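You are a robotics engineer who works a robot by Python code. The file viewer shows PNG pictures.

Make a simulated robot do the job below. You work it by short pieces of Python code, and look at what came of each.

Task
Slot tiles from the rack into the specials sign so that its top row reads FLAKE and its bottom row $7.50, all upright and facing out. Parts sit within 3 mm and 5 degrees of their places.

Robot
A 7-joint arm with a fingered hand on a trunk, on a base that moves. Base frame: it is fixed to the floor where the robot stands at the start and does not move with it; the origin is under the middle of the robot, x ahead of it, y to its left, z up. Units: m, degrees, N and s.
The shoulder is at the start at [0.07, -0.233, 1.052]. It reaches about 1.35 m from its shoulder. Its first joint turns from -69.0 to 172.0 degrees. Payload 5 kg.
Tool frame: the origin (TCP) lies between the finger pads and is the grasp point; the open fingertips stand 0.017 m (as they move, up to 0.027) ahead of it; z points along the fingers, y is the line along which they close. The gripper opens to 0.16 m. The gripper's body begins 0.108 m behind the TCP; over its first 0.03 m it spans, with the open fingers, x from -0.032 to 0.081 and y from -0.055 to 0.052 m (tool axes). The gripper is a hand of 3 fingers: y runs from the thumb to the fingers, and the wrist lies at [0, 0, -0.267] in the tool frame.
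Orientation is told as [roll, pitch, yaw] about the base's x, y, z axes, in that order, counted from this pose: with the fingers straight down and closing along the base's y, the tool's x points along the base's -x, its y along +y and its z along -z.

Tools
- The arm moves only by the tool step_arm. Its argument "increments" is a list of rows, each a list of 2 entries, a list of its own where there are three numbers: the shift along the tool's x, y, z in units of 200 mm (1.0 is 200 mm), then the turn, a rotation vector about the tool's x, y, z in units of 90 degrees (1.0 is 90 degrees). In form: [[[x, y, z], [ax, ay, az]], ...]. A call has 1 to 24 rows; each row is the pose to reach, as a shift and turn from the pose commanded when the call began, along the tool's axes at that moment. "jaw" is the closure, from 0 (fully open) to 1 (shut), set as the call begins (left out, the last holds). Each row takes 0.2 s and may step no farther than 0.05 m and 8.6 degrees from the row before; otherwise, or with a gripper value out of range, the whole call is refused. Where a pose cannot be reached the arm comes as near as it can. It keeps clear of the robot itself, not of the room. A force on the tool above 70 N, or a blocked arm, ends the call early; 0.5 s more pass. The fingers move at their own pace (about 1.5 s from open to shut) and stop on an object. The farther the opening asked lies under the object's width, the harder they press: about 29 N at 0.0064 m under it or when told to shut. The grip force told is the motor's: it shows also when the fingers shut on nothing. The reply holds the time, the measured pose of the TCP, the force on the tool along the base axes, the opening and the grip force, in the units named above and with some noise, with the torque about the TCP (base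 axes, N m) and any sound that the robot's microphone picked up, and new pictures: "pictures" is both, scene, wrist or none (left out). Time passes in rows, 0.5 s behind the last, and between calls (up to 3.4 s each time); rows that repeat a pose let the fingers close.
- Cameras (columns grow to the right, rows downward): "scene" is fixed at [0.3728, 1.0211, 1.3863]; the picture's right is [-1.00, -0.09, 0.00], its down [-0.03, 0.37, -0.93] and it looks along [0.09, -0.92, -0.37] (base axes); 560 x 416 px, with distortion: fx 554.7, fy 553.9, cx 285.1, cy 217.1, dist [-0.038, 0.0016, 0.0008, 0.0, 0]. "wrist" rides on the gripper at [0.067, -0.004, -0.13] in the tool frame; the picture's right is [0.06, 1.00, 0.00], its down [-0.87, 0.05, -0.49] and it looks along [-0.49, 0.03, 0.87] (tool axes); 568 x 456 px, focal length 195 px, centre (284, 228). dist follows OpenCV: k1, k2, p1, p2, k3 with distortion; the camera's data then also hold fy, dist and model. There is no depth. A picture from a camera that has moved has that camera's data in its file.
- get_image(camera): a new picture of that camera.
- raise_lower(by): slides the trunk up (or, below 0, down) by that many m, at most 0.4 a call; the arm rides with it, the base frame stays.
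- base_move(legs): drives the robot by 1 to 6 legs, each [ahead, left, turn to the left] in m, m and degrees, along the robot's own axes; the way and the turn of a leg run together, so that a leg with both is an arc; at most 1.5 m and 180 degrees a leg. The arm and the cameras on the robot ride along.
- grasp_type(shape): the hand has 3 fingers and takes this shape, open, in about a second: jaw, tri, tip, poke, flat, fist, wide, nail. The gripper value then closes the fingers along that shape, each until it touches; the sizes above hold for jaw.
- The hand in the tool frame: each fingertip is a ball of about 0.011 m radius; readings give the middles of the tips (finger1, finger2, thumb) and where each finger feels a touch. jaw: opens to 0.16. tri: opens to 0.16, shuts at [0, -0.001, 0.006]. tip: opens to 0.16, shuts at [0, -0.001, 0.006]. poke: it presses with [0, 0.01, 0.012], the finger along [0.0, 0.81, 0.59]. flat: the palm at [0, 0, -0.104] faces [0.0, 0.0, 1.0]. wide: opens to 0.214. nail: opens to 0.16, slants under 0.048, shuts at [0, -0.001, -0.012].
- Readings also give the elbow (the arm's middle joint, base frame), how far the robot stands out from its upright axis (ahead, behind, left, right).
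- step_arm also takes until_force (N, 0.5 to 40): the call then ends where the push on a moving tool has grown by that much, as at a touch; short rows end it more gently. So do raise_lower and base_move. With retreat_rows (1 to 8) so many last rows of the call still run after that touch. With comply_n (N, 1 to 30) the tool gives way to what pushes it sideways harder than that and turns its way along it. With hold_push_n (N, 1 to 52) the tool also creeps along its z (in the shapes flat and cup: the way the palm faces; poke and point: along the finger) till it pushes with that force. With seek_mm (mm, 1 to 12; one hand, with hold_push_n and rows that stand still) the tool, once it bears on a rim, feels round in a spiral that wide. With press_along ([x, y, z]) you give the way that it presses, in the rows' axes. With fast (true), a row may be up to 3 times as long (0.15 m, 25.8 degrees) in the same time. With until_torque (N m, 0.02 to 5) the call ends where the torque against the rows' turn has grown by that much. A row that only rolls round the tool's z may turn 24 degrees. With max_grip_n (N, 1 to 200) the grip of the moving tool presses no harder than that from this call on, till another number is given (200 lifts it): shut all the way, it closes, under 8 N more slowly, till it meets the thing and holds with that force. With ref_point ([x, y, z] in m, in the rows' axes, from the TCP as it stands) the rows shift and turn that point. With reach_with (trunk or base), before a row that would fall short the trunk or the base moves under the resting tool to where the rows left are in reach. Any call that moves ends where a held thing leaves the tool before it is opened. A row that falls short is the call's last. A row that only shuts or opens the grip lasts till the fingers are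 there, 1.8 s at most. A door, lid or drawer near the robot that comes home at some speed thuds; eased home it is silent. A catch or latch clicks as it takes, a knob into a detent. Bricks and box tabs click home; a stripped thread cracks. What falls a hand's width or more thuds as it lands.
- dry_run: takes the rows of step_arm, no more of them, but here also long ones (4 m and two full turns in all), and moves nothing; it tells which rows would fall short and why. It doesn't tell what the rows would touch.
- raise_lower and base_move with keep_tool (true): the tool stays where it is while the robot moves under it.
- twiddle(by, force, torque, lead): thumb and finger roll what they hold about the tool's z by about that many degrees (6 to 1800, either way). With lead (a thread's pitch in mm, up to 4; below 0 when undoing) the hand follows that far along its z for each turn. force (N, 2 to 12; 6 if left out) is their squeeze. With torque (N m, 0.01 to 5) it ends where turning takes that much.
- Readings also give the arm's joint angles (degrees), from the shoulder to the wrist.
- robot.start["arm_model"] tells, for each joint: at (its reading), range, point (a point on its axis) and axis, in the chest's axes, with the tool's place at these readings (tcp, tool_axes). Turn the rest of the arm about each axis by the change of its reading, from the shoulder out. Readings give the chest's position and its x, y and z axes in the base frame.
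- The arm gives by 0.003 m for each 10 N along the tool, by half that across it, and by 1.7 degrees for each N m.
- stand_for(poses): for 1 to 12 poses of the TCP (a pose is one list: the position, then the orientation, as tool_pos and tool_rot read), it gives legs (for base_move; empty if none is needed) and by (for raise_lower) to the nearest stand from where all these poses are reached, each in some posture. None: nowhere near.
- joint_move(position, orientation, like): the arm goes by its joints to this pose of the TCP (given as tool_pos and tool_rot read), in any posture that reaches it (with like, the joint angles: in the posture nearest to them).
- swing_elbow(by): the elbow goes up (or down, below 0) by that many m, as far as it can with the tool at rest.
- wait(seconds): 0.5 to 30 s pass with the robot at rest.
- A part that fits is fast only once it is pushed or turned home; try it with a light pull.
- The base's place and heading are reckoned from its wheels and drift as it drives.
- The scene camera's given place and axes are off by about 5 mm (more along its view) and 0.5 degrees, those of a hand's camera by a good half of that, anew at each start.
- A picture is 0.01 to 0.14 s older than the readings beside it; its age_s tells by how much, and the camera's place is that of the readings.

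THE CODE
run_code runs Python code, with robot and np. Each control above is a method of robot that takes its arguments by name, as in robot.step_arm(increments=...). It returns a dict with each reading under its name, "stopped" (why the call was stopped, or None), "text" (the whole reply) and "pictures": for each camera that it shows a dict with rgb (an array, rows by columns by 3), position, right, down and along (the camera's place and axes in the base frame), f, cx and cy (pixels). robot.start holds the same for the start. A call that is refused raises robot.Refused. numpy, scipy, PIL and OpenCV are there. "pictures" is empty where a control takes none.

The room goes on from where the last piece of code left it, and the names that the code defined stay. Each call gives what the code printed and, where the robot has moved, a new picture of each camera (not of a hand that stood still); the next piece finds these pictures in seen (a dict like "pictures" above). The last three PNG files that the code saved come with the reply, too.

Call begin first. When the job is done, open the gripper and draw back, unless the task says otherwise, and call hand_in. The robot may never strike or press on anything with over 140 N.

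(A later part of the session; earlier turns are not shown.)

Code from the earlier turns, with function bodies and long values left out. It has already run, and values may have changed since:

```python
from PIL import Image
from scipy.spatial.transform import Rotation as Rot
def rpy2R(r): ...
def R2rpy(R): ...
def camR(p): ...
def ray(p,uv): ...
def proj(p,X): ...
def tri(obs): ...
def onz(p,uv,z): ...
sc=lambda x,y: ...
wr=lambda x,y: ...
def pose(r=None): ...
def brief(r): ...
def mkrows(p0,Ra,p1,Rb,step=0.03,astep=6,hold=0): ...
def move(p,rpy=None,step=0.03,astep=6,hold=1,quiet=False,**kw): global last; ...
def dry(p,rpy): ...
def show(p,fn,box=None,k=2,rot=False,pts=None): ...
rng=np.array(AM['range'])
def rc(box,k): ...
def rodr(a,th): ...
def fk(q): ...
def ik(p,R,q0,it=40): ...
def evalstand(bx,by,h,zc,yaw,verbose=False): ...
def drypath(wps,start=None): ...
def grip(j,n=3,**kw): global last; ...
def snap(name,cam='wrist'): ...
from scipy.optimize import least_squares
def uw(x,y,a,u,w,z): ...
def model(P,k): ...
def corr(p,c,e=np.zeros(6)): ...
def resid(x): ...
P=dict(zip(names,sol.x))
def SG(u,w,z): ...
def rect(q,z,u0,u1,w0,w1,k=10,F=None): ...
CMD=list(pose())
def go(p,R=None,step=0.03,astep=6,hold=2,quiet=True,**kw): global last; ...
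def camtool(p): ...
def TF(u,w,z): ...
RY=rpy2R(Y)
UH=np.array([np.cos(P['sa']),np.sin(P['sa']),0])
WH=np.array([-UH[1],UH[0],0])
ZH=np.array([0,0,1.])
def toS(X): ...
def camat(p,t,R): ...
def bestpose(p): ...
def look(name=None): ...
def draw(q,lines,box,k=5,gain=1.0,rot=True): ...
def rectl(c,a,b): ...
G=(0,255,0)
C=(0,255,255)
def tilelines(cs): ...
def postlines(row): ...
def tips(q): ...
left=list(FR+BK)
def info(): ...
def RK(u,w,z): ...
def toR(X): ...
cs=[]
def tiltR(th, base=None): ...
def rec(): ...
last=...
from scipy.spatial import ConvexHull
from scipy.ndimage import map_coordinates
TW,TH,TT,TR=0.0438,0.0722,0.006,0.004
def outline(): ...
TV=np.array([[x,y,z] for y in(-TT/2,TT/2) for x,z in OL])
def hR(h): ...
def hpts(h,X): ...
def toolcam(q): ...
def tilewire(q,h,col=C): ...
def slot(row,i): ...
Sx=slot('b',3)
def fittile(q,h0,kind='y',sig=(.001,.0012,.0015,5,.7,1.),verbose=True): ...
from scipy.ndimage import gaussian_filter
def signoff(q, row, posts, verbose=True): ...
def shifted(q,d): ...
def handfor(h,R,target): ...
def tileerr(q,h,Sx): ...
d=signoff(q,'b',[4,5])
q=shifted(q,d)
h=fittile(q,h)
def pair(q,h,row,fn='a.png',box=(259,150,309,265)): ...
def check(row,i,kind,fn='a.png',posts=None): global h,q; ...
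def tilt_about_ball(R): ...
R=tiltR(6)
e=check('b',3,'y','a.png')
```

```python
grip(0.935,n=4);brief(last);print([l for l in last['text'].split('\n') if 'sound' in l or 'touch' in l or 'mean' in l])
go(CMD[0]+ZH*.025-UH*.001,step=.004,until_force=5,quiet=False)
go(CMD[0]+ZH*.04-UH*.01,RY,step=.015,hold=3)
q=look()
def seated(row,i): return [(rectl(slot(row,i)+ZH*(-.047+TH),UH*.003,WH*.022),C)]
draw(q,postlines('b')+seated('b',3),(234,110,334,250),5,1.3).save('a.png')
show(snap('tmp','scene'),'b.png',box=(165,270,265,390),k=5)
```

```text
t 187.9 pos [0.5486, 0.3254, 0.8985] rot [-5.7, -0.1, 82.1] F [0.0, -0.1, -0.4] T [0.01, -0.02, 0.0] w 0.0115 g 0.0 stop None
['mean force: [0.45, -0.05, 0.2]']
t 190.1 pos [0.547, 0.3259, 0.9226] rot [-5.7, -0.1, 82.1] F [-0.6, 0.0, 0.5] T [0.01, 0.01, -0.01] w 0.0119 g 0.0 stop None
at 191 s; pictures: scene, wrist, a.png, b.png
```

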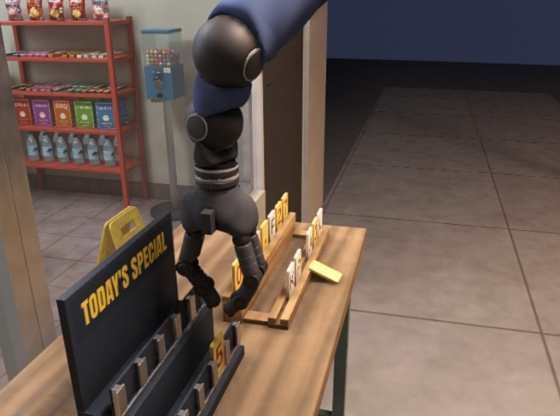

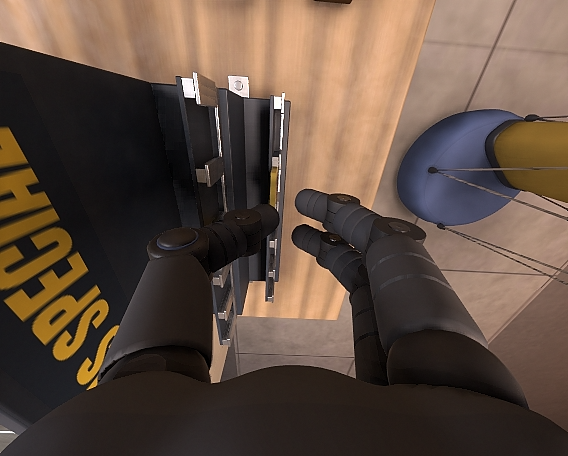

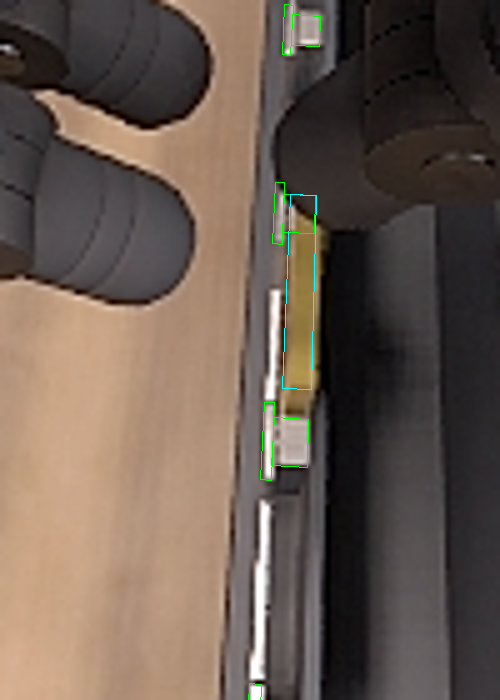

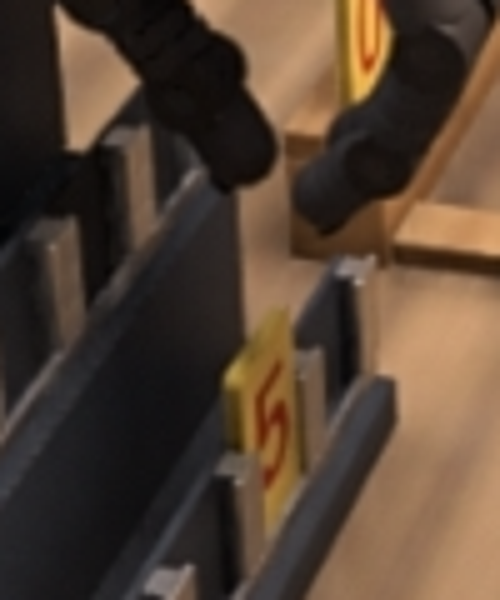

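```python
SAFE=1.01
def must(r=None):
    if last['stopped']: raise RuntimeError(last['stopped'])
def pick(c,R=None,dw=.0025,depth=.010,kind='y'):
    global h,q
    R=RY if R is None else R
    T=model(P,'T'+c)+WH*dw
    go([*CMD[0][:2],SAFE],step=.02,hold=0,jaw=0.83);must()
    go([*T[:2],SAFE],R,hold=0);must()
    go(T+ZH*.025-R[:,2]*.0055,R,step=.02,hold=2);must()
    go(T-ZH*(depth+.0055)-R[:,2]*.0055,R,step=.008,until_force=3);must()
    grip(1.0,n=4,max_grip_n=5);info()
    if len(last.get('touch',[]))<3: raise RuntimeError('touch')
    go(CMD[0]+ZH*.02,step=.003,hold=1);must()
    left.remove(c)
    go([*CMD[0][:2],SAFE],step=.012,hold=2);must();print('w',last['width'],last['grasp_force'])
    q=look();h=fittile(q,[-.001,0,-depth-.0015,2.5,0,0],kind)
def over(row,i,R,kind,dz=.008):
    global q,h
    Sx=slot(row,i);p=handfor(h,R,Sx+ZH*dz)
    go([*(p-UH*.004)[:2],SAFE],R,step=.02,hold=0);must()
    go(p+ZH*.01,R,step=.012,hold=0);must();go(p,R,step=.004,hold=3);must()
    return check(row,i,kind)
pick('0')
e=over('b',4,RY,'y')
```

```text
{'wrist_force': [0.5, -0.6, -0.7], 'mean force': [-0.3, 0.13, -0.06], 'torque': [0.0, 0.0, -0.02], 'width': 0.0043, 'grasp_force': 5.4, 'fingertips': [[0.0139, 0.0105, 0.0057], [-0.0144, 0.0114, 0.0065], [0.0004, -0.0133, 0.003]], 'touch': [[0.0149, 0.0024, 0.0054], [-0.015, 0.0018, 0.0061], [-0.0002, -0.004, 0.004]]}
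w 0.0042 5.3
tile in hand [ -0.6  -0.7 -11.9] [2.  0.5 0.2] n 154 med 0.165 bottom [-0.2 -2.7 60.2]
posts [(5.0, 0.6, 0.5, 4.3)] -> 0.6 0.5
tile in hand [ -0.7  -0.8 -11.7] [1.9 0.4 0.1] n 156 med 0.12 bottom [-0.3 -2.6 60.4]
bottom err u,w,z mm [-1.2 -1.   6.4] ends u [-1.2 -1.1] lean u,w deg [ 1.8 -0.4]
at 209 s; pictures: scene, wrist, a.png
```

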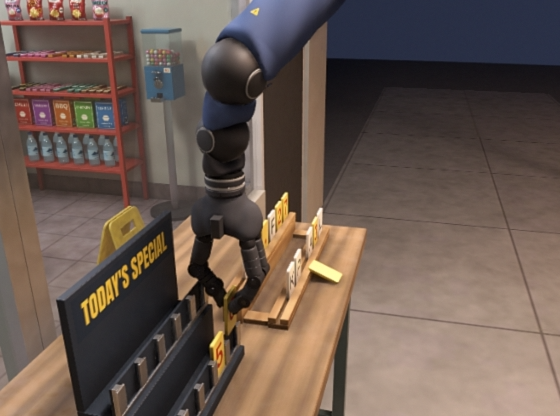

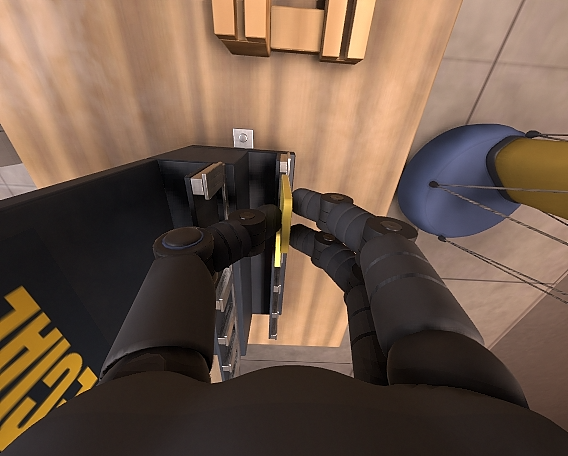

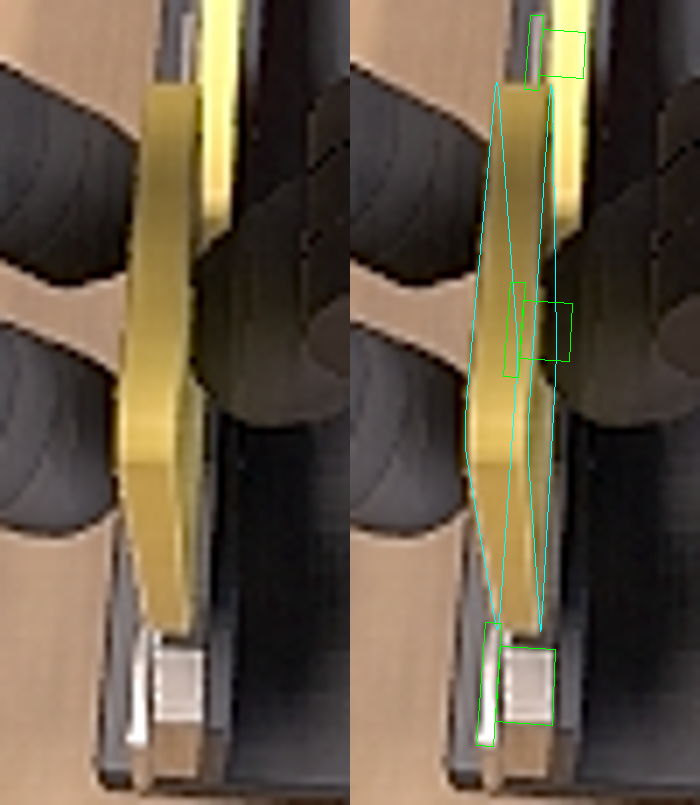

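```python
def align(row,i,kind,e,tu=0.):
    for k in range(3):
        go(CMD[0]-(e[0]-tu)*UH*.85-e[1]*WH*.85,hold=3);must()
        e=check(row,i,kind)
        if abs(e[0]-tu)<.0006 and abs(e[1])<.0007: break
    return e
def enter(row,i,kind,e,d=.010,tu=0.):
    go(CMD[0]-(e[0]-tu)*UH*.5-e[1]*WH*.5-ZH*(e[2]+d),step=.0015,until_force=2,quiet=False);print(last.get('mean force'))
    return check(row,i,kind,'b.png')
e=align('b',4,'y',e);e=enter('b',4,'y',e)
```

```text
posts [(5.0, 0.0, 0.6, 4.2)] -> 0.0 0.6
tile in hand [ -0.7  -0.8 -11.6] [ 2.   0.3 -0.1] n 151 med 0.135 bottom [-0.3 -2.6 60.5]
bottom err u,w,z mm [0.6 0.2 7.1] ends u [0.7 0.6] lean u,w deg [ 1.9 -0.3]
posts [(5.0, 0.0, 0.7, 4.5)] -> 0.0 0.7
tile in hand [ -0.7  -0.8 -11.8] [1.9 0.4 0. ] n 153 med 0.135 bottom [-0.3 -2.6 60.4]
bottom err u,w,z mm [-0.1 -0.4  6.6] ends u [-0.1 -0.1] lean u,w deg [ 1.8 -0.4]
t 213.1 pos [0.5413, 0.2731, 0.9214] rot [0.2, -0.1, 82.2] F [-0.8, -0.9, -0.8] T [0.04, -0.03, -0.01] w 0.0046 g 5.4 stop stopped in row 9: the force on the tool changed by as much as was asked; the commanded pose now lies on the row's line, as far along as the tool got
None
posts [(5.0, -0.6, 1.6, 4.0)] -> -0.6 1.6
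tile in hand [ -0.4  -0.9 -12.7] [ 1.5  1.1 -1.1] n 151 med 0.165 bottom [ 0.5 -2.3 59.5]
bottom err u,w,z mm [ 0.6 -1.1 -2.5] ends u [1.  0.2] lean u,w deg [ 1.3 -1. ]
at 213 s; pictures: scene, wrist, a.png, b.png
```

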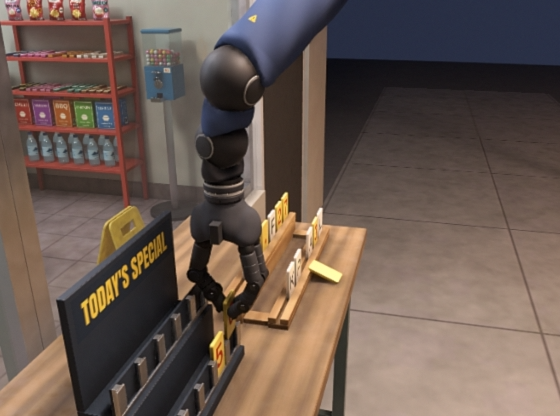

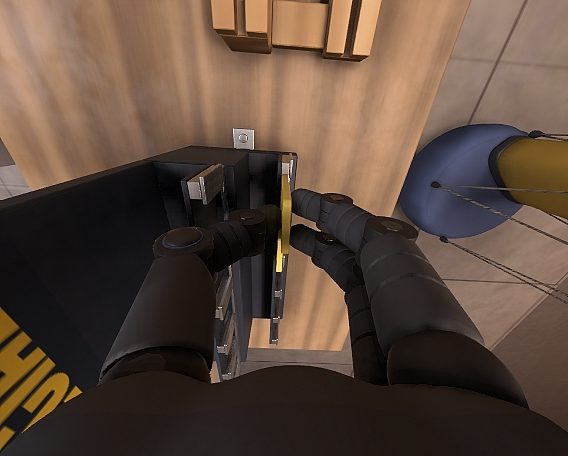

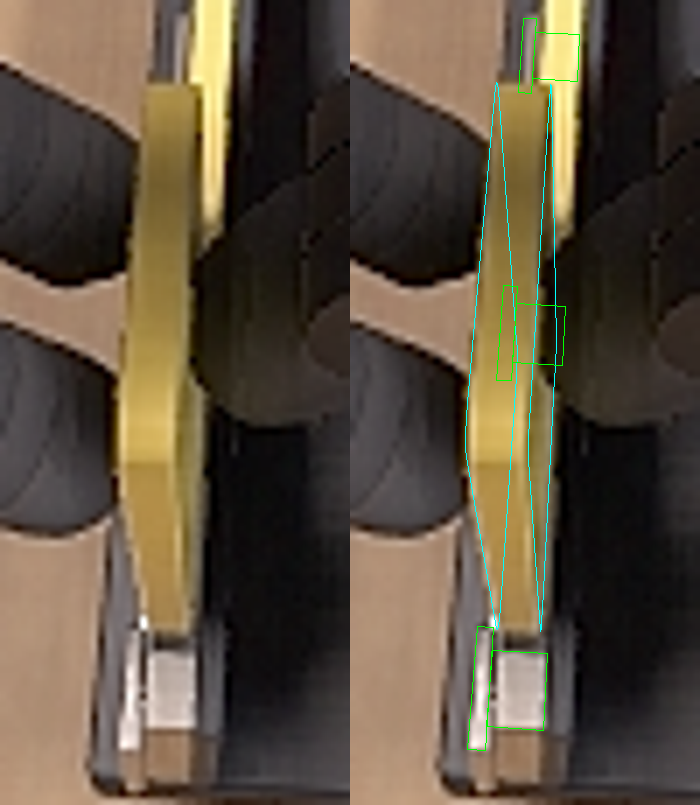

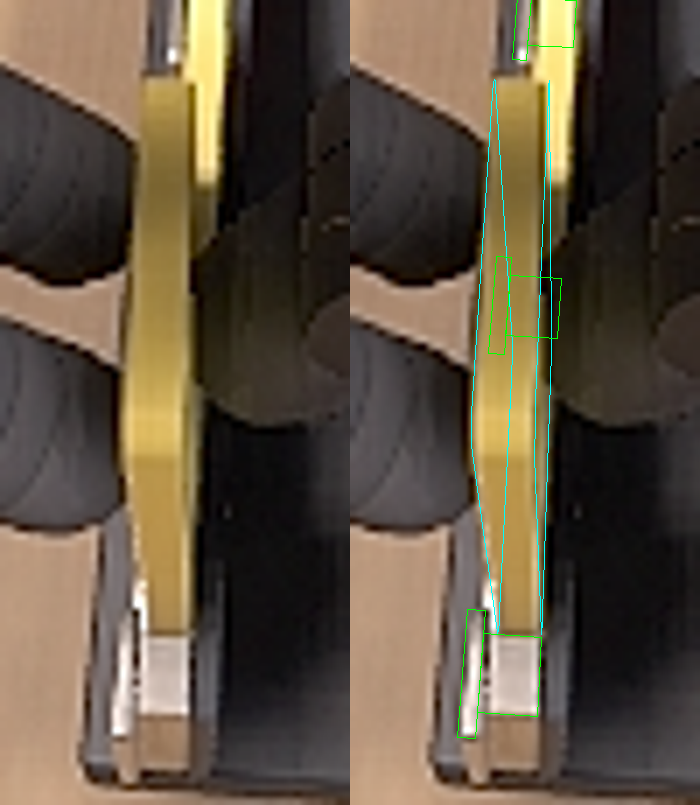

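```python
go(CMD[0]+ZH*.005,step=.002,hold=2)
e=check('b',4,'y')
e=align('b',4,'y',e,tu=-.0004);e=enter('b',4,'y',e,tu=-.0004)
```

```text
posts [(5.0, 0.3, 0.5, 3.8)] -> 0.3 0.5
tile in hand [ -0.4  -0.6 -12.6] [ 1.3  1.3 -2. ] n 167 med 0.28500000000000003 bottom [ 0.8 -1.9 59.6]
bottom err u,w,z mm [-1.  -1.2  2.3] ends u [-0.2 -1.8] lean u,w deg [ 1.2 -1.3]
posts [(5.0, -0.2, 1.0, 4.2)] -> -0.2 1.0
tile in hand [ -0.5  -0.3 -12.7] [ 2.8  1.3 -0.8] n 161 med 0.12 bottom [ 0.7 -3.  59.5]
bottom err u,w,z mm [ 0.8 -0.4  3.7] ends u [1.1 0.4] lean u,w deg [ 2.6 -1.2]
posts [(5.0, -0.3, 1.1, 4.4)] -> -0.3 1.1
tile in hand [ -0.6  -0.2 -12.5] [ 2.8  1.3 -0.8] n 167 med 0.195 bottom [ 0.6 -2.9 59.6]
bottom err u,w,z mm [-0.1  0.4  3.1] ends u [ 0.2 -0.4] lean u,w deg [ 2.7 -1.2]
t 218.6 pos [0.5397, 0.2734, 0.9149] rot [0.1, 0.0, 82.2] F [-0.8, 0.4, -1.3] T [-0.03, 0.01, 0.0] w 0.0052 g 5.1 stop None
[-0.04, -0.04, -0.25]
posts [(5.0, -0.2, 1.2, 4.3)] -> -0.2 1.2
tile in hand [ -1.   -0.3 -12. ] [ 3.8  0.6 -0.3] n 156 med 0.10500000000000001 bottom [-0.4 -3.9 60. ]
bottom err u,w,z mm [  0.6   1.1 -10.6] ends u [0.7 0.5] lean u,w deg [ 3.6 -0.5]
at 219 s; pictures: scene, wrist, a.png, b.png
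```

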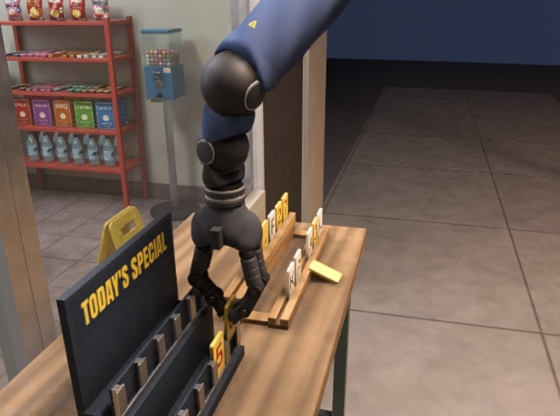

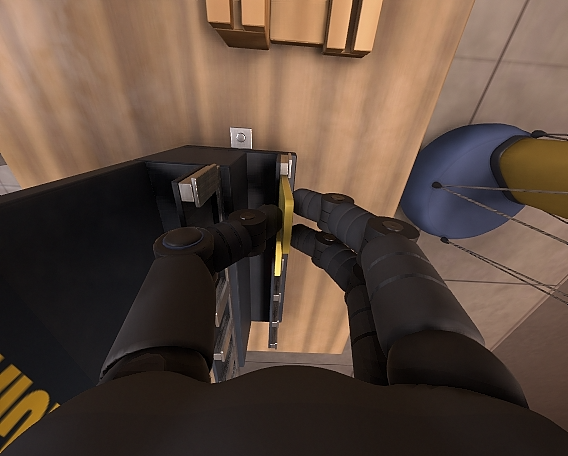

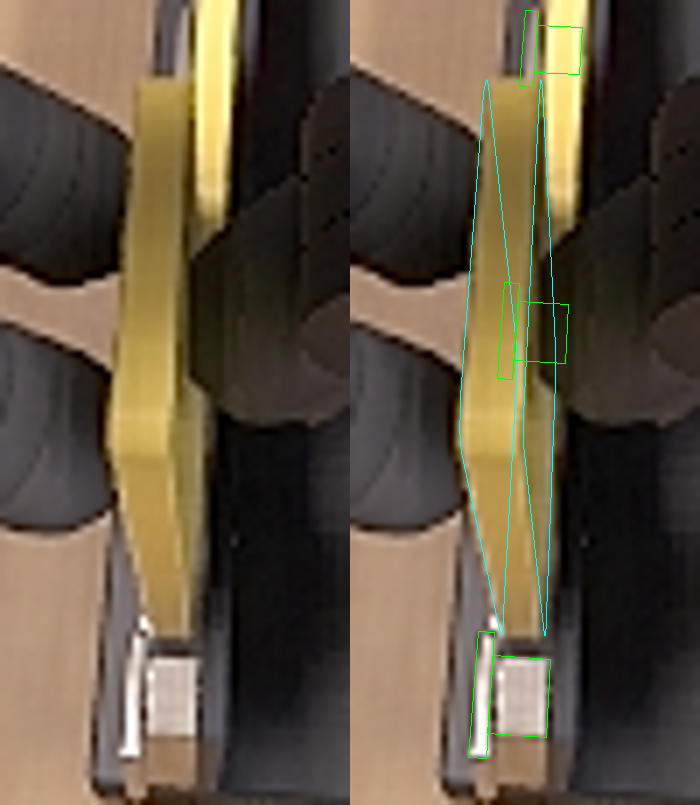

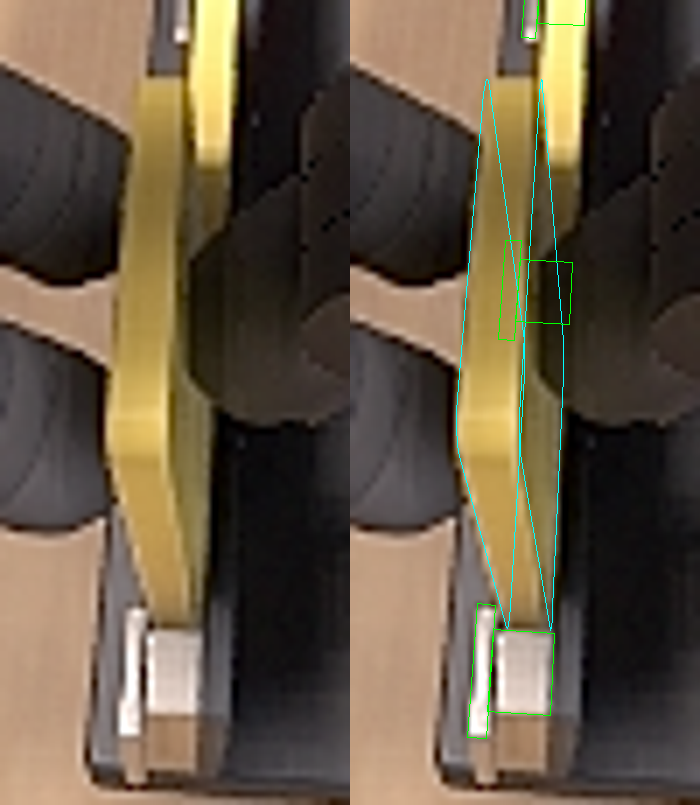

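```python
def finish_b(i):
    Sx=slot('b',i)
    def tgt(R,z):
        c=toS(CMD[0]+CMD[1]@[0,0,.0055]);return SG(P['ub']-.0015,c[1],z-.0055)-R@[0,0,.0055]
    go(tgt(RY,.908),RY,step=.0015,until_force=3,quiet=False);must()
    R=tiltR(6);go(tgt(R,.908),R,astep=2);must()
    go(tgt(R,.899),R,step=.0015,until_force=3,quiet=False)
    grip(0.935,n=4);print([l for l in last['text'].split('\n') if 'sound' in l or 'touch' in l or 'mean' in l])
    go(CMD[0]+ZH*.025-UH*.001,step=.004,until_force=5);must()
    go(CMD[0]+ZH*.04-UH*.01,RY,step=.015,hold=1);must()
finish_b(4)
show(snap('tmp','scene'),'c.png',box=(165,290,265,410),k=4)
pick('.')
e=over('b',2,RY,'y')
```

```text
t 220.0 pos [0.5417, 0.2729, 0.9099] rot [-0.3, 0.3, 82.1] F [-0.1, 0.3, 0.0] T [0.0, 0.02, -0.01] w 0.0052 g 5.0 stop None
t 222.9 pos [0.5428, 0.272, 0.9006] rot [-6.3, 0.3, 82.1] F [-0.7, -0.6, -0.9] T [0.02, 0.02, -0.01] w 0.0053 g 5.3 stop None
['mean force: [-0.2, 0.09, -0.27]']
{'wrist_force': [0.1, -0.2, 0.3], 'mean force': [0.04, -0.01, -0.05], 'torque': [-0.01, 0.0, 0.02], 'width': 0.0048, 'grasp_force': 4.8, 'fingertips': [[0.0157, 0.0112, 0.0058], [-0.0146, 0.0098, 0.0052], [-0.0003, -0.0152, 0.0045]], 'touch': [[0.0146, 0.0023, 0.0061], [-0.015, 0.0007, 0.0061], [0.0003, -0.0055, 0.004]]}
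w 0.0046 5.3
tile in hand [  0.2  -1.8 -11. ] [1.1 0.  1.9] n 152 med 0.195 bottom [ 0.2 -2.9 61.2]
posts [(3.0, 0.3, 0.1, 4.0), (4.0, 0.2, -0.1, 5.6)] -> 0.3 -0.1
tile in hand [-0.1 -1.8 -9.9] [ 2.9 -0.2  1.7] n 152 med 0.21000000000000002 bottom [-0.2 -4.7 62.2]
bottom err u,w,z mm [ 1.7 -1.2  7.6] ends u [1.  2.4] lean u,w deg [3.1 0. ]
at 250 s; pictures: scene, wrist, c.png, a.png
```

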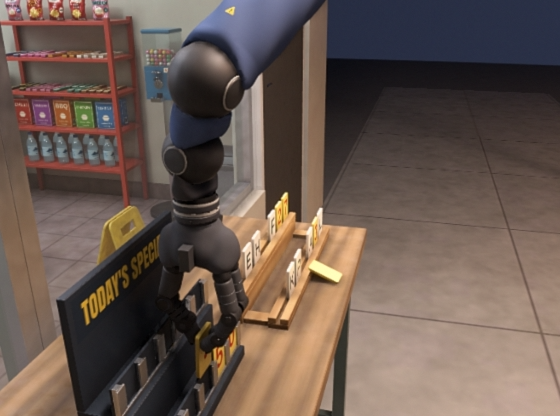

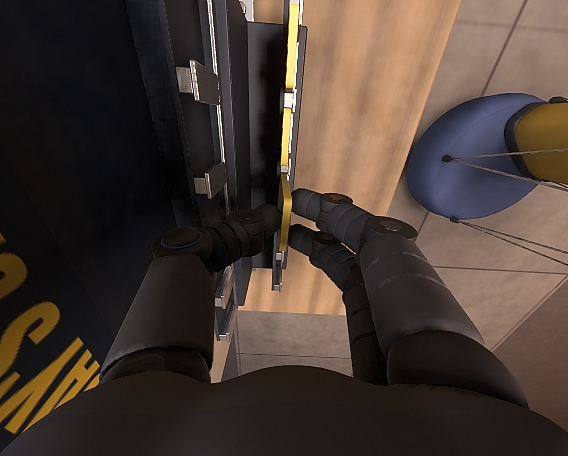

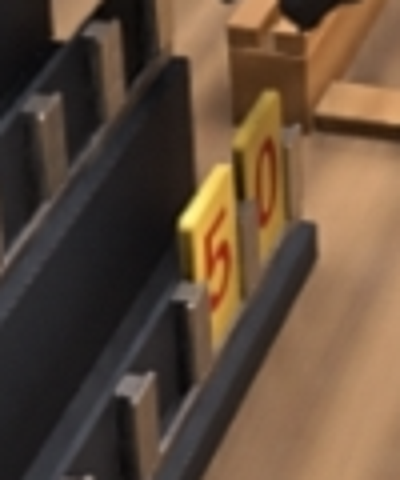

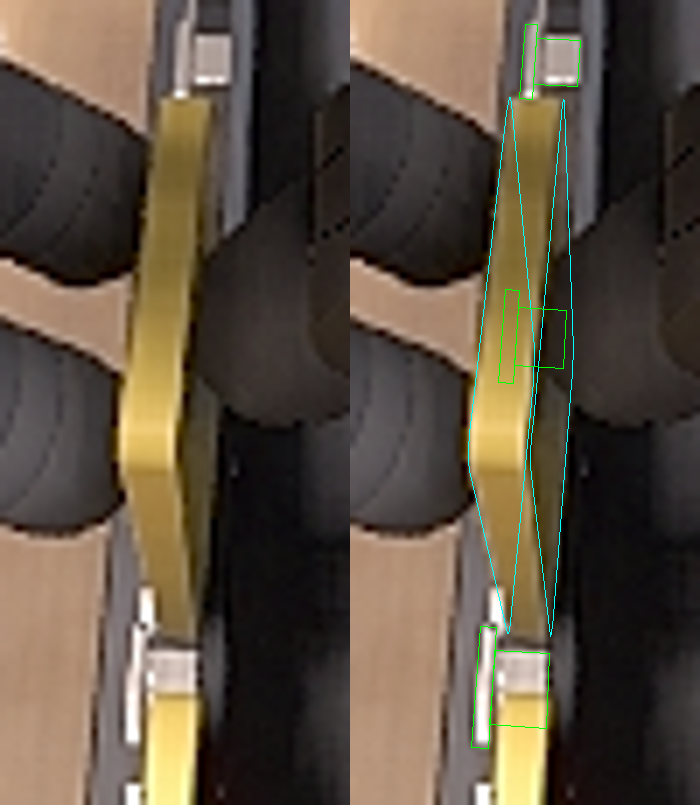

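```python
def twist():
    x=q['R']@hR(h)@[1,0,0];x=x*np.sign(x@WH);return np.arctan2(x@UH,x@WH)
def corrmove(e,tu,g,dz=0,**kw):
    b=CMD[0]+CMD[1]@hpts(h,[0,0,TH])[0];tw=twist()
    R=Rot.from_rotvec(ZH*tw*g).as_matrix()@CMD[1] if abs(tw)>.008 else CMD[1]
    return go(handfor(h,R,b-(e[0]-tu)*UH*g-e[1]*WH*g+ZH*dz),R,**kw)
def align(row,i,kind,e,tu=-.0003):
    for k in range(3):
        corrmove(e,tu,.85,hold=3);must()
        e=check(row,i,kind)
        if abs(e[0]-tu)<.0006 and abs(e[1])<.0007 and abs(twist())<.015: break
    return e
def enter(row,i,kind,e,d=.010,tu=-.0003):
    go(CMD[0]-(e[0]-tu)*UH*.5-e[1]*WH*.5-ZH*(e[2]+d),step=.0015,until_force=2.5,quiet=False);print(last.get('mean force'))
    return check(row,i,kind,'b.png')
e=align('b',2,'y',e);e=enter('b',2,'y',e)
```

```text
posts [(3.0, -0.3, 0.8, 4.0), (4.0, -0.4, 0.6, 5.8)] -> -0.4 0.7
tile in hand [-0.4 -1.7 -9.4] [ 2.9 -0.2  1.3] n 134 med 0.21000000000000002 bottom [-0.5 -4.6 62.7]
bottom err u,w,z mm [ 0.3 -0.1  6.3] ends u [0.4 0.3] lean u,w deg [3.  0.2]
posts [(3.0, -0.1, 1.0, 4.3), (4.0, -0.4, 0.7, 5.4)] -> -0.3 0.8
tile in hand [-0.7 -1.5 -9. ] [ 2.4 -0.1  1.3] n 150 med 0.34500000000000003 bottom [-0.8 -4.  63.1]
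bottom err u,w,z mm [-0.9 -0.2  6.9] ends u [-0.8 -1. ] lean u,w deg [2.5 0.1]
t 254.3 pos [0.5539, 0.3825, 0.9182] rot [-0.2, 0.1, 83.7] F [0.0, -0.3, -0.1] T [-0.02, 0.01, 0.01] w 0.0041 g 4.8 stop None
[-0.29, -0.25, -0.34]
posts [(3.0, -0.2, 0.9, 4.1), (4.0, -0.5, 0.6, 5.7)] -> -0.4 0.7
tile in hand [-0.8 -0.9 -8.7] [ 0.2 -0.1  1.1] n 119 med 0.22499999999999998 bottom [-0.9 -1.1 63.5]
bottom err u,w,z mm [ -3.1   0.1 -10.3] ends u [-3.  -3.3] lean u,w deg [0.3 0. ]
at 254 s; pictures: scene, wrist, a.png, b.png
```

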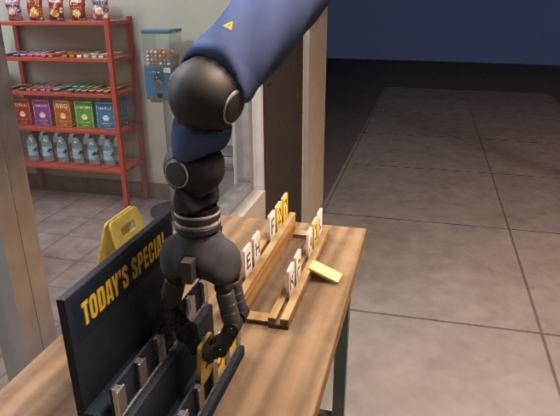

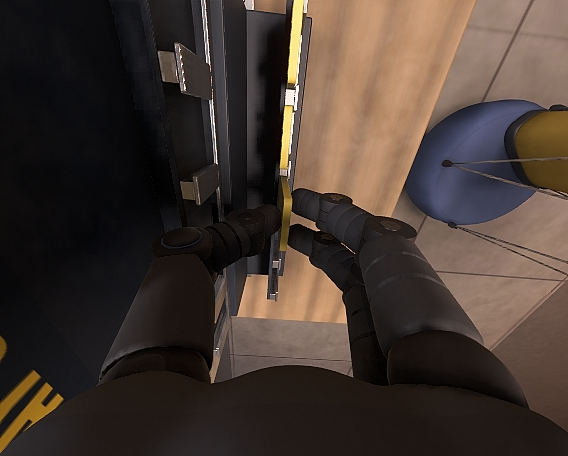

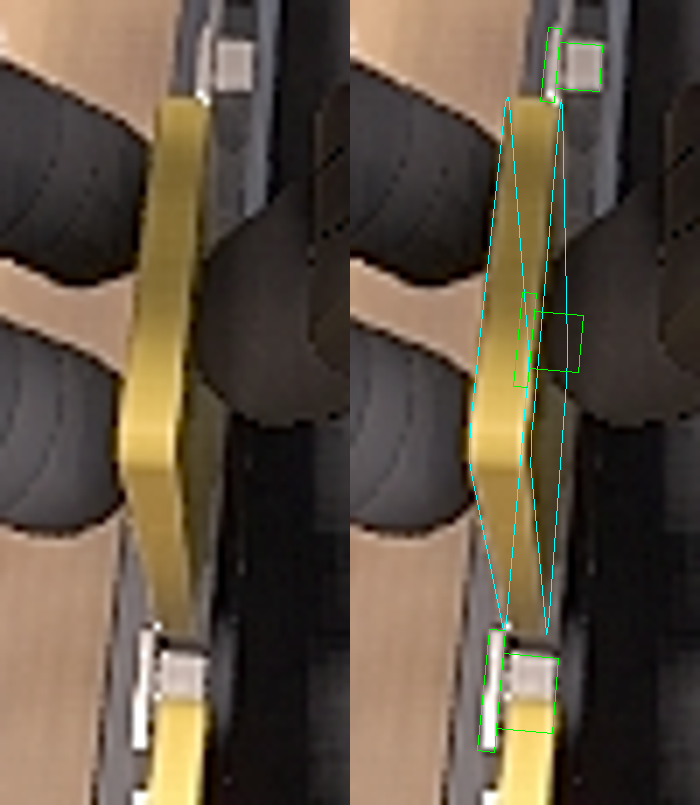

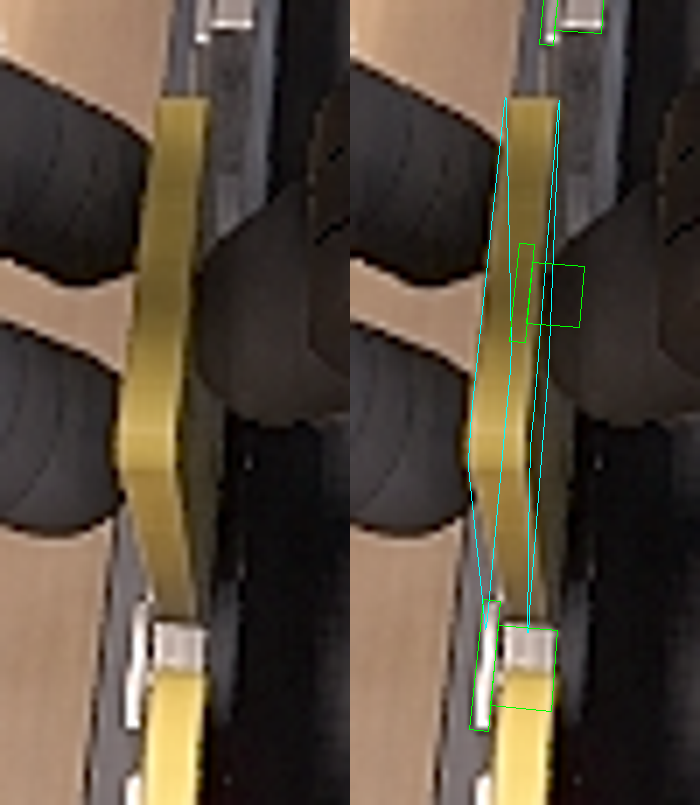

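```python
import inspect
def feat(rgb,kind):
    R_,G_,B_=rgb[...,0],rgb[...,1],rgb[...,2]
    if kind=='y': return np.clip(((G_-B_)-0.6*np.maximum(R_-G_,0))/(G_+B_+25),0,.24)*230
    return np.clip(B_-1.5*np.maximum(R_-B_-15,0),0,130)/2
def fittile(q,h0,kind='y',sig=(.001,.0012,.001,4,.5,1.),verbose=True):
    c=toolcam(q);img=feat(q['rgb'].astype(float),kind);h=np.array(h0,float);h0=h.copy()
    samp=lambda uv,im=img:map_coordinates(im,[uv[...,1],uv[...,0]],order=1)
    for rad in (4,3,2,1.5,1.5):
        uv=proj(c,hpts(h,TV));hv=ConvexHull(uv).vertices;Xs=[];Ns=[];Ts=[]
        for i,j in zip(hv,np.roll(hv,-1)):
            d=uv[j]-uv[i];L=np.linalg.norm(d)
            if L<1.5: continue
            n=np.array([d[1],-d[0]])/L;N=int(L*(3 if L<10 else 1))+1
            for f in (np.arange(N)+.5)/N:
                X=TV[i]*(1-f)+TV[j]*f;p=proj(c,hpts(h,X))[0];ss=np.arange(-rad,rad+.01,.1)
                if n[0]<-.5 and 202<p[1]<236: continue
                g=samp(p+np.outer(ss-.7,n))-samp(p+np.outer(ss+.7,n));k=g.argmax()
                if g[k]<8 or k in(0,len(ss)-1): continue
                m=(np.abs(ss-ss[k])<1)&(g>.6*g[k]);s_=(ss[m]*g[m]).sum()/g[m].sum()
                Xs.append(X);Ns.append(n);Ts.append(p+s_*n)
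        Xs,Ns,Ts=map(np.array,(Xs,Ns,Ts))
        fun=lambda x:np.r_[((proj(c,hpts(x,Xs))-Ts)*Ns).sum(1)/1.5,(x-h0)/np.array(sig)]
        h=least_squares(fun,h,loss='soft_l1',x_scale=np.array(sig)).x
    if verbose: print('tile in hand',(h[:3]*1000).round(1),h[3:].round(1),'n',len(Xs),'med',round(np.median(np.abs(fun(h)[:-6]))*1.5,2),'bottom',(hpts(h,[0,0,TH])[0]*1000).round(1))
    return h
h=fittile(q,[.0002,-.0018,-.011,2.5,0,1.7]);tileerr(q,h,slot('b',2))
finish_b(2)
show(snap('tmp','scene'),'c.png',box=(165,296,265,416),k=4)
pick('7',depth=.011)
e=over('b',1,RY,'y',dz=.009)
```

```text
tile in hand [-0.8 -1.4 -8.5] [ 3.9 -1.4  1.8] n 153 med 0.51 bottom [-2.1 -5.4 63.6]
bottom err u,w,z mm [  1.    1.4 -10.4] ends u [1.  1.1] lean u,w deg [4.  1.3]
t 256.3 pos [0.5575, 0.3833, 0.9091] rot [0.2, 0.2, 82.0] F [-0.7, -0.2, -0.4] T [0.0, 0.0, -0.03] w 0.0041 g 4.4 stop None
t 259.3 pos [0.557, 0.3821, 0.8996] rot [-6.2, 0.0, 82.0] F [0.2, -0.1, 0.4] T [0.02, 0.0, -0.01] w 0.0039 g 5.6 stop None
['mean force: [-0.21, 0.13, 0.26]']
{'wrist_force': [-0.8, 0.4, -0.7], 'mean force': [-0.16, -0.07, 0.2], 'torque': [0.03, -0.04, 0.01], 'width': 0.0021, 'grasp_force': 5.1, 'fingertips': [[0.0145, 0.0122, 0.0066], [-0.0151, 0.012, 0.0066], [0.0002, -0.0135, 0.0053]], 'touch': [[0.0153, 0.003, 0.0073], [-0.0154, 0.0023, 0.0063], [0.0, -0.0032, 0.0051]]}
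w 0.0017 4.8
tile in hand [  1.9   0.2 -10.4] [3.5 0.1 0.1] n 165 med 0.45 bottom [ 2.  -3.3 61.7]
posts [(2.0, -0.3, 0.6, 4.4), (3.0, -0.5, 0.2, 5.2)] -> -0.4 0.3
tile in hand [ 0.9  0.2 -8.8] [ 2.8 -0.4 -0.4] n 163 med 0.42 bottom [ 0.5 -2.7 63.4]
bottom err u,w,z mm [-0.3  0.2  8.2] ends u [-0.2 -0.5] lean u,w deg [3.  0.3]
at 290 s; pictures: scene, wrist, c.png, a.png
```

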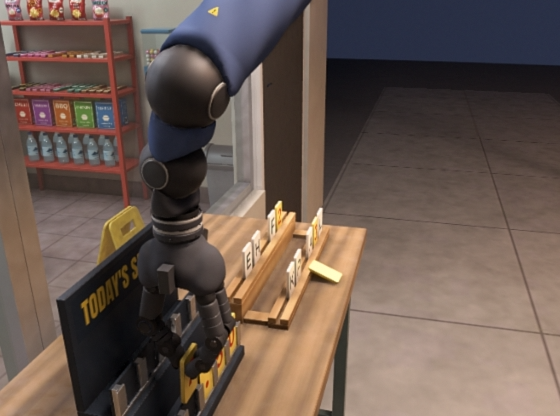

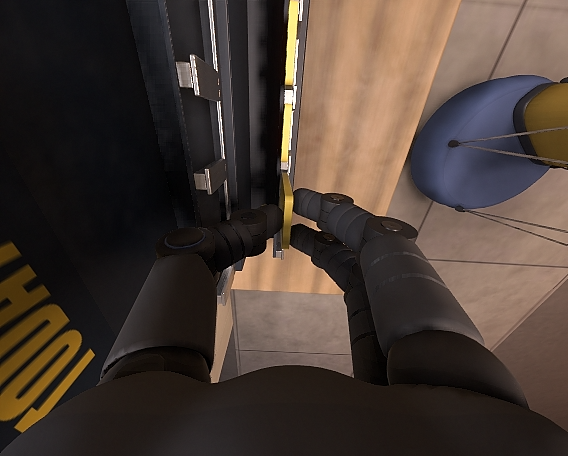

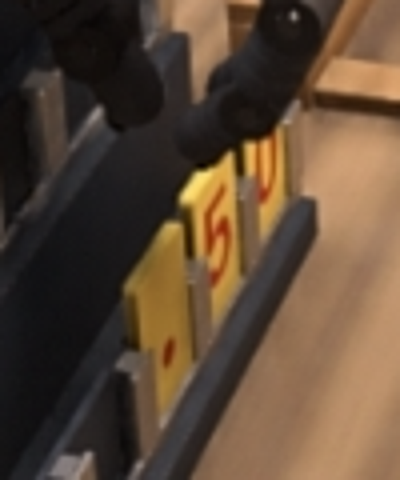

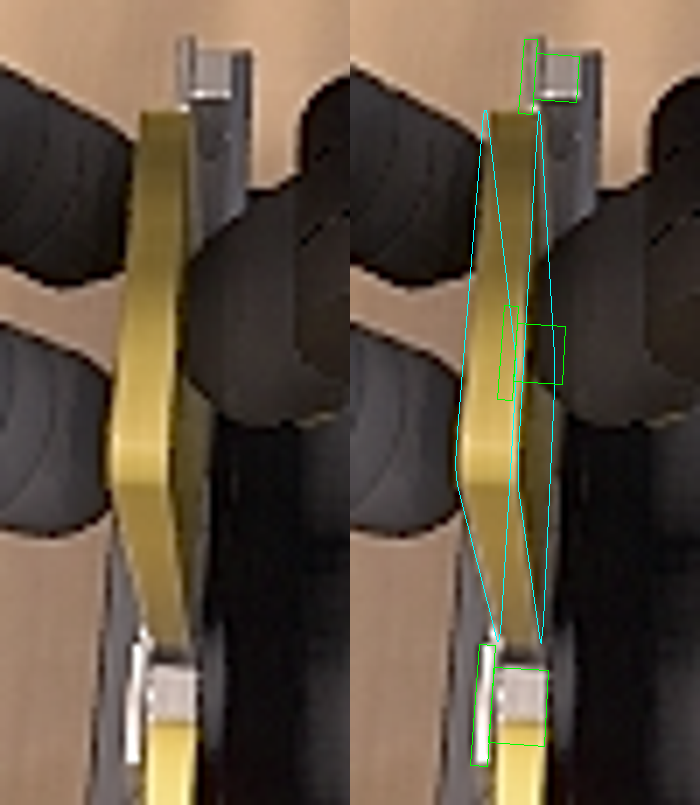

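```python
e=enter('b',1,'y',e)
```

```text
t 293.0 pos [0.5632, 0.4382, 0.9173] rot [-0.2, 0.1, 82.1] F [-0.3, 0.4, 0.1] T [0.04, -0.02, 0.01] w 0.0026 g 4.5 stop None
[-0.03, 0.31, -0.46]
posts [(2.0, 0.3, 0.2, 4.2), (3.0, 0.0, -0.1, 5.2)] -> 0.1 0.0
tile in hand [-0.1  0.4 -7.3] [ 3.2 -1.3 -0.5] n 148 med 0.36 bottom [-1.4 -2.9 64.8]
bottom err u,w,z mm [ -0.2   1.7 -11.9] ends u [ 0.  -0.4] lean u,w deg [3.4 1.2]
at 293 s; pictures: scene, wrist, b.png
```

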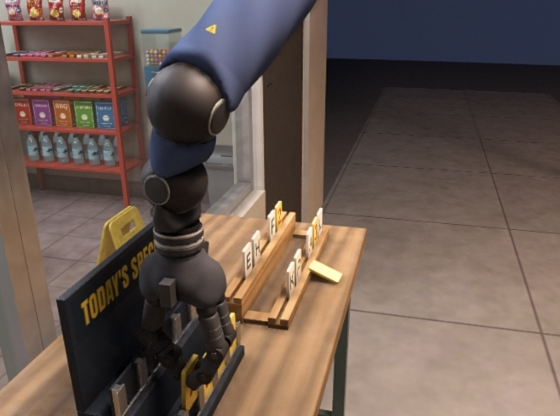

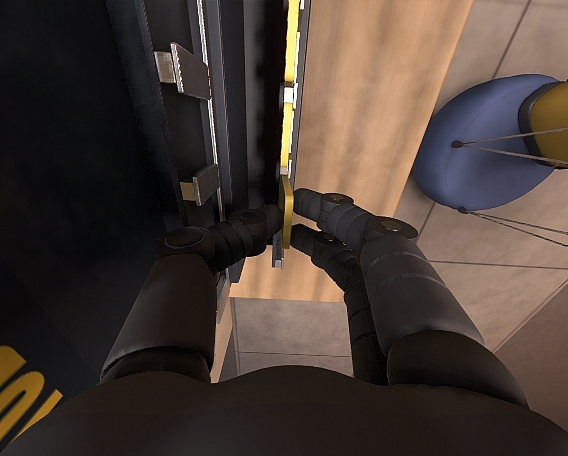

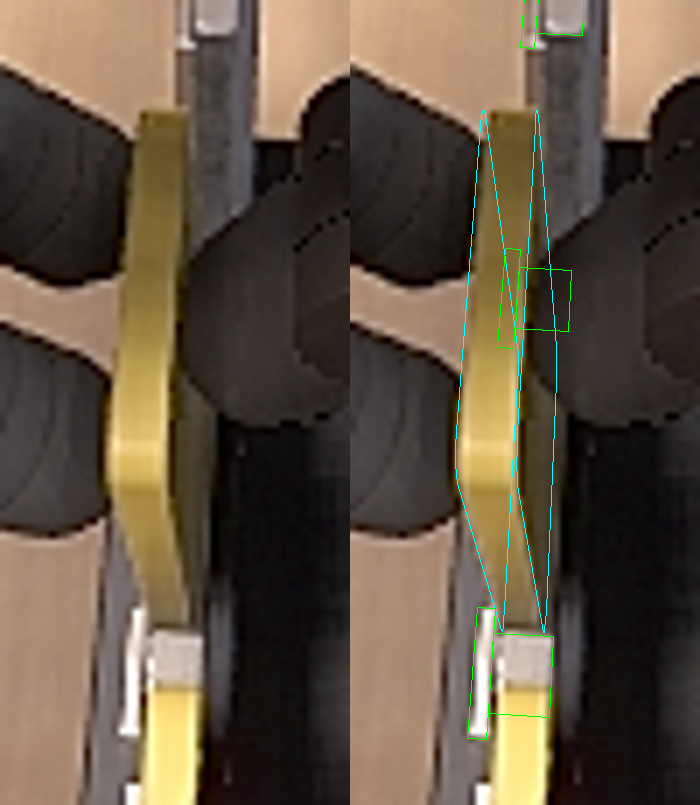

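```python
finish_b(1)
go(SG(-.12,.03,1.02),RY)
show(snap('tmp','scene'),'c.png',box=(155,296,265,416),k=4)
ch=np.array(last['chest position']);CA=np.array(last['chest axes']).T
rs=np.random.RandomState(0)
def bestik(p,R,ch,CA,n=8):
    best=None
    for k in range(n):
        q0=rng[:,0]+(rng[:,1]-rng[:,0])*(.15+.7*rs.rand(7));q0[3]=100
        if k==0:q0=np.array(last['joint angles'])
        qq,e,m=ik(CA.T@(p-ch),CA.T@R,q0,70)
        if e<1.5e-3 and np.abs(fk(qq)[1]-CA.T@R).max()<.02 and (best is None or m>best[1]): best=(qq.round(),round(m))
    return best
def Rz(a): return Rot.from_rotvec(ZH*np.radians(a)).as_matrix()
for dz in (0,-.2,-.4,-.6):
    for ya in (0,-20):
        for th in (75,90):
            print(dz,ya,th,bestik(RK(-0.12,0,0.81),Rz(ya)@tiltR(th),ch+ZH*dz,CA))
```

```text
t 295.7 pos [0.5638, 0.4388, 0.9082] rot [-0.3, 0.0, 82.1] F [0.4, 0.3, 0.7] T [0.01, -0.03, 0.0] w 0.0026 g 5.4 stop None
t 298.6 pos [0.5646, 0.4381, 0.9007] rot [-6.3, 0.0, 82.2] F [0.0, 1.7, 0.2] T [0.03, 0.04, 0.03] w 0.0026 g 4.8 stop None
['mean force: [-0.03, 0.24, -0.06]']
0 0 75 (array([ -45.,   -2.,   71.,  111.,  -20.,   -3., -140.]), 21)
0 0 90 (array([ -34.,   -7.,   78.,  105.,  -22.,   13., -151.]), 16)
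0 -20 75 (array([ -45.,   -2.,   58.,  117.,    8.,  -22., -143.]), 21)
0 -20 90 (array([ -33.,   -9.,   65.,  111.,    8.,   -2., -154.]), 14)
-0.2 0 75 (array([  61.,  138., -142.,  125.,   61.,  -19.,  -98.]), 5)
-0.2 0 90 (array([ -24.,   -3.,  100.,  121.,  -45.,   -5., -140.]), 20)
-0.2 -20 75 (array([ -39.,   -1.,   82.,  133.,  -22.,  -40., -129.]), 11)
-0.2 -20 90 (array([ -42.,   -4.,   70.,  129.,    5.,  -22., -144.]), 15)
-0.4 0 75 (array([-48.,  16., 111., 132., -63., -17., -97.]), 12)
-0.4 0 90 (array([ -34.,   10.,  109.,  132.,  -53.,  -14., -114.]), 12)
-0.4 -20 75 (array([ -48.,  135.,  -79.,  140.,  -70., -108.,  106.]), 4)
-0.4 -20 90 (array([  71.,   35.,  102.,  140.,   42., -110.,   58.]), 4)
-0.6 0 75 (array([-64.,  31., 132., 129., -76., -11., -75.]), 2)
-0.6 0 90 (array([-51.,  26., 125., 132., -62., -16., -88.]), 12)
-0.6 -20 75 (array([162.,  20.,  58., 137.,  73., -32., -36.]), 7)
-0.6 -20 90 (array([-54.,  30., 122., 141., -68., -44., -74.]), 3)
at 305 s; pictures: scene, wrist, c.png
```

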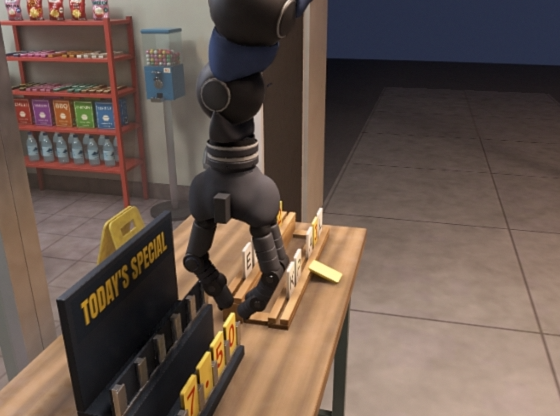

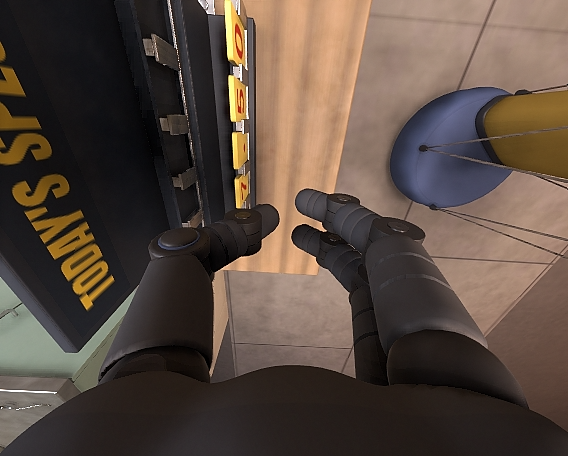

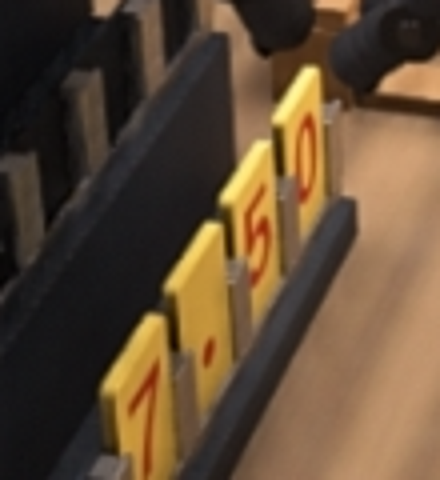

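```python
def go2(p,R=None,**kw):
    r=go(p,R,**kw);a,Ra=pose();CMD[0]=a;return r
Rd=Rz(-5)@RY
go(RK(-0.062,0.006,1.0),Rd,jaw=0.97);must()
go(RK(-0.062,0.006,0.86),Rd,step=.02,hold=3);must()
q=look();tl=[(np.array(cs+cs[:1]),G)]
a=draw(q,tl+tips(q),(214,130,354,270),4,1.2)
go(RK(-0.062,0.006,0.82),Rd,step=.002,until_force=1.5,quiet=False);info();print(toR(pose()[0]))
q=look();b=draw(q,tl+tips(q),(214,130,354,270),4,1.2)
Image.fromarray(np.hstack([a,b])).save('a.png')
```

```text
t 314.2 pos [0.3847, -0.0533, 0.8395] rot [0.0, 0.2, 77.0] F [-0.1, 0.3, 0.5] T [-0.01, 0.01, 0.02] w 0.0048 g 0.1 stop stopped in row 13: the force on the tool changed by as much as was asked; the commanded pose now lies on the row's line, as far along as the tool got
{'wrist_force': [-0.1, 0.3, 0.5], 'torque': [-0.01, 0.01, 0.02], 'width': 0.0048, 'grasp_force': 0.1, 'fingertips': [[0.015, 0.0129, 0.0061], [-0.0151, 0.0135, 0.0058], [-0.0007, -0.0132, 0.0052]], 'touch': [None, None, [-0.007, -0.0162, 0.0192]]}
[-0.0627  0.0047  0.8395]
at 314 s; pictures: scene, wrist, a.png
```

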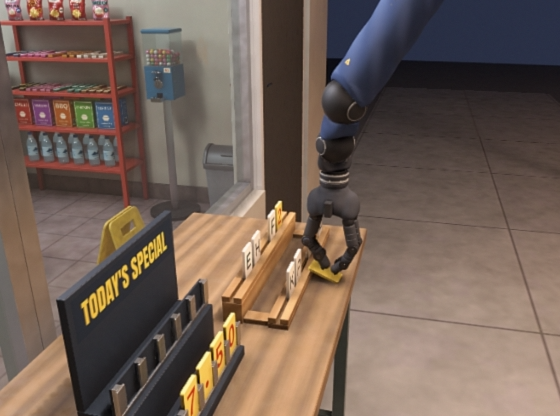

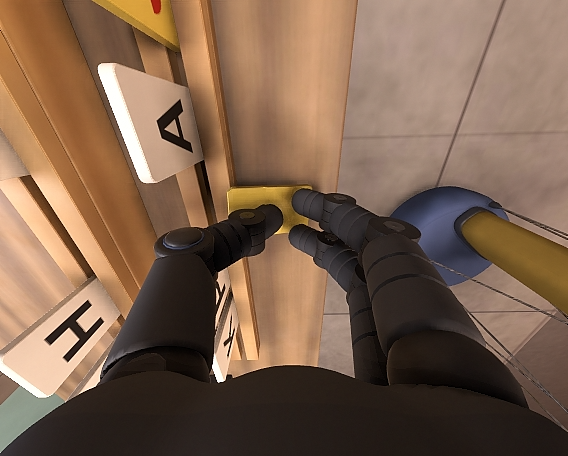

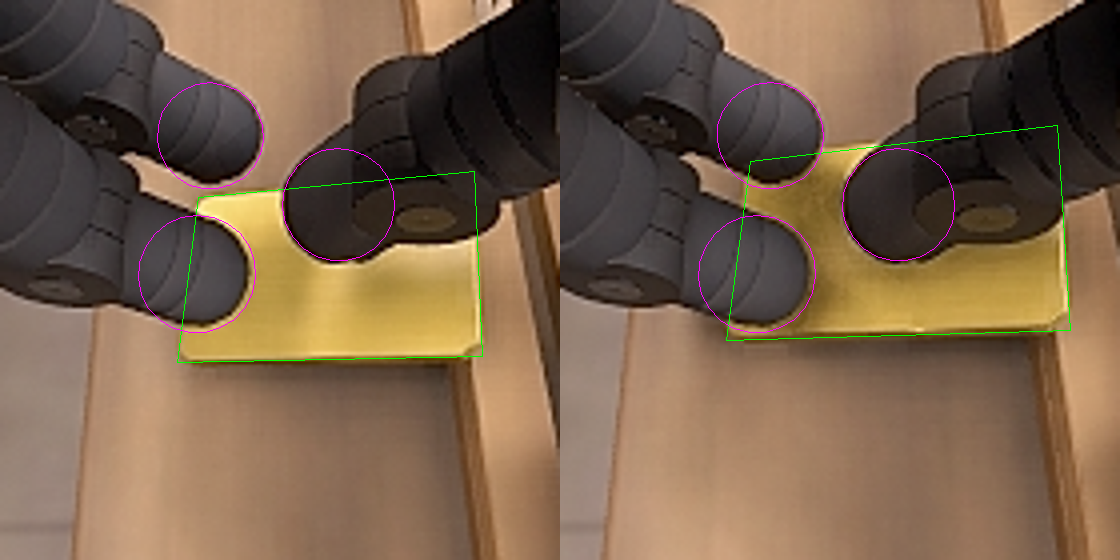

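```python
go2(CMD[0]-UH*.016,step=.002,hold=3,hold_push_n=2,quiet=False);info();print(toR(pose()[0]))
q=look();a=draw(q,tl,(214,130,354,270),4,1.2)
go(CMD[0]+ZH*.045,step=.01,hold=3)
q=look();b=draw(q,tl,(214,110,354,250),4,1.2)
Image.fromarray(np.hstack([a,b])).save('a.png')
```

```text
t 316.7 pos [0.3699, -0.0519, 0.833] rot [0.0, 0.2, 77.0] F [-0.2, 0.8, 2.7] T [0.0, 0.0, -0.01] w 0.0052 g 0.0 stop None
{'wrist_force': [-0.2, 0.8, 2.7], 'mean force': [-0.08, -0.44, 0.17], 'torque': [0.0, 0.0, -0.01], 'width': 0.0052, 'grasp_force': 0.0, 'fingertips': [[0.015, 0.0129, 0.0061], [-0.0151, 0.0135, 0.0058], [-0.0007, -0.0132, 0.0052]], 'touch': [None, None, [-0.0026, -0.0155, 0.0191]]}
[-0.0776  0.0041  0.833 ]
at 318 s; pictures: scene, wrist, a.png
```

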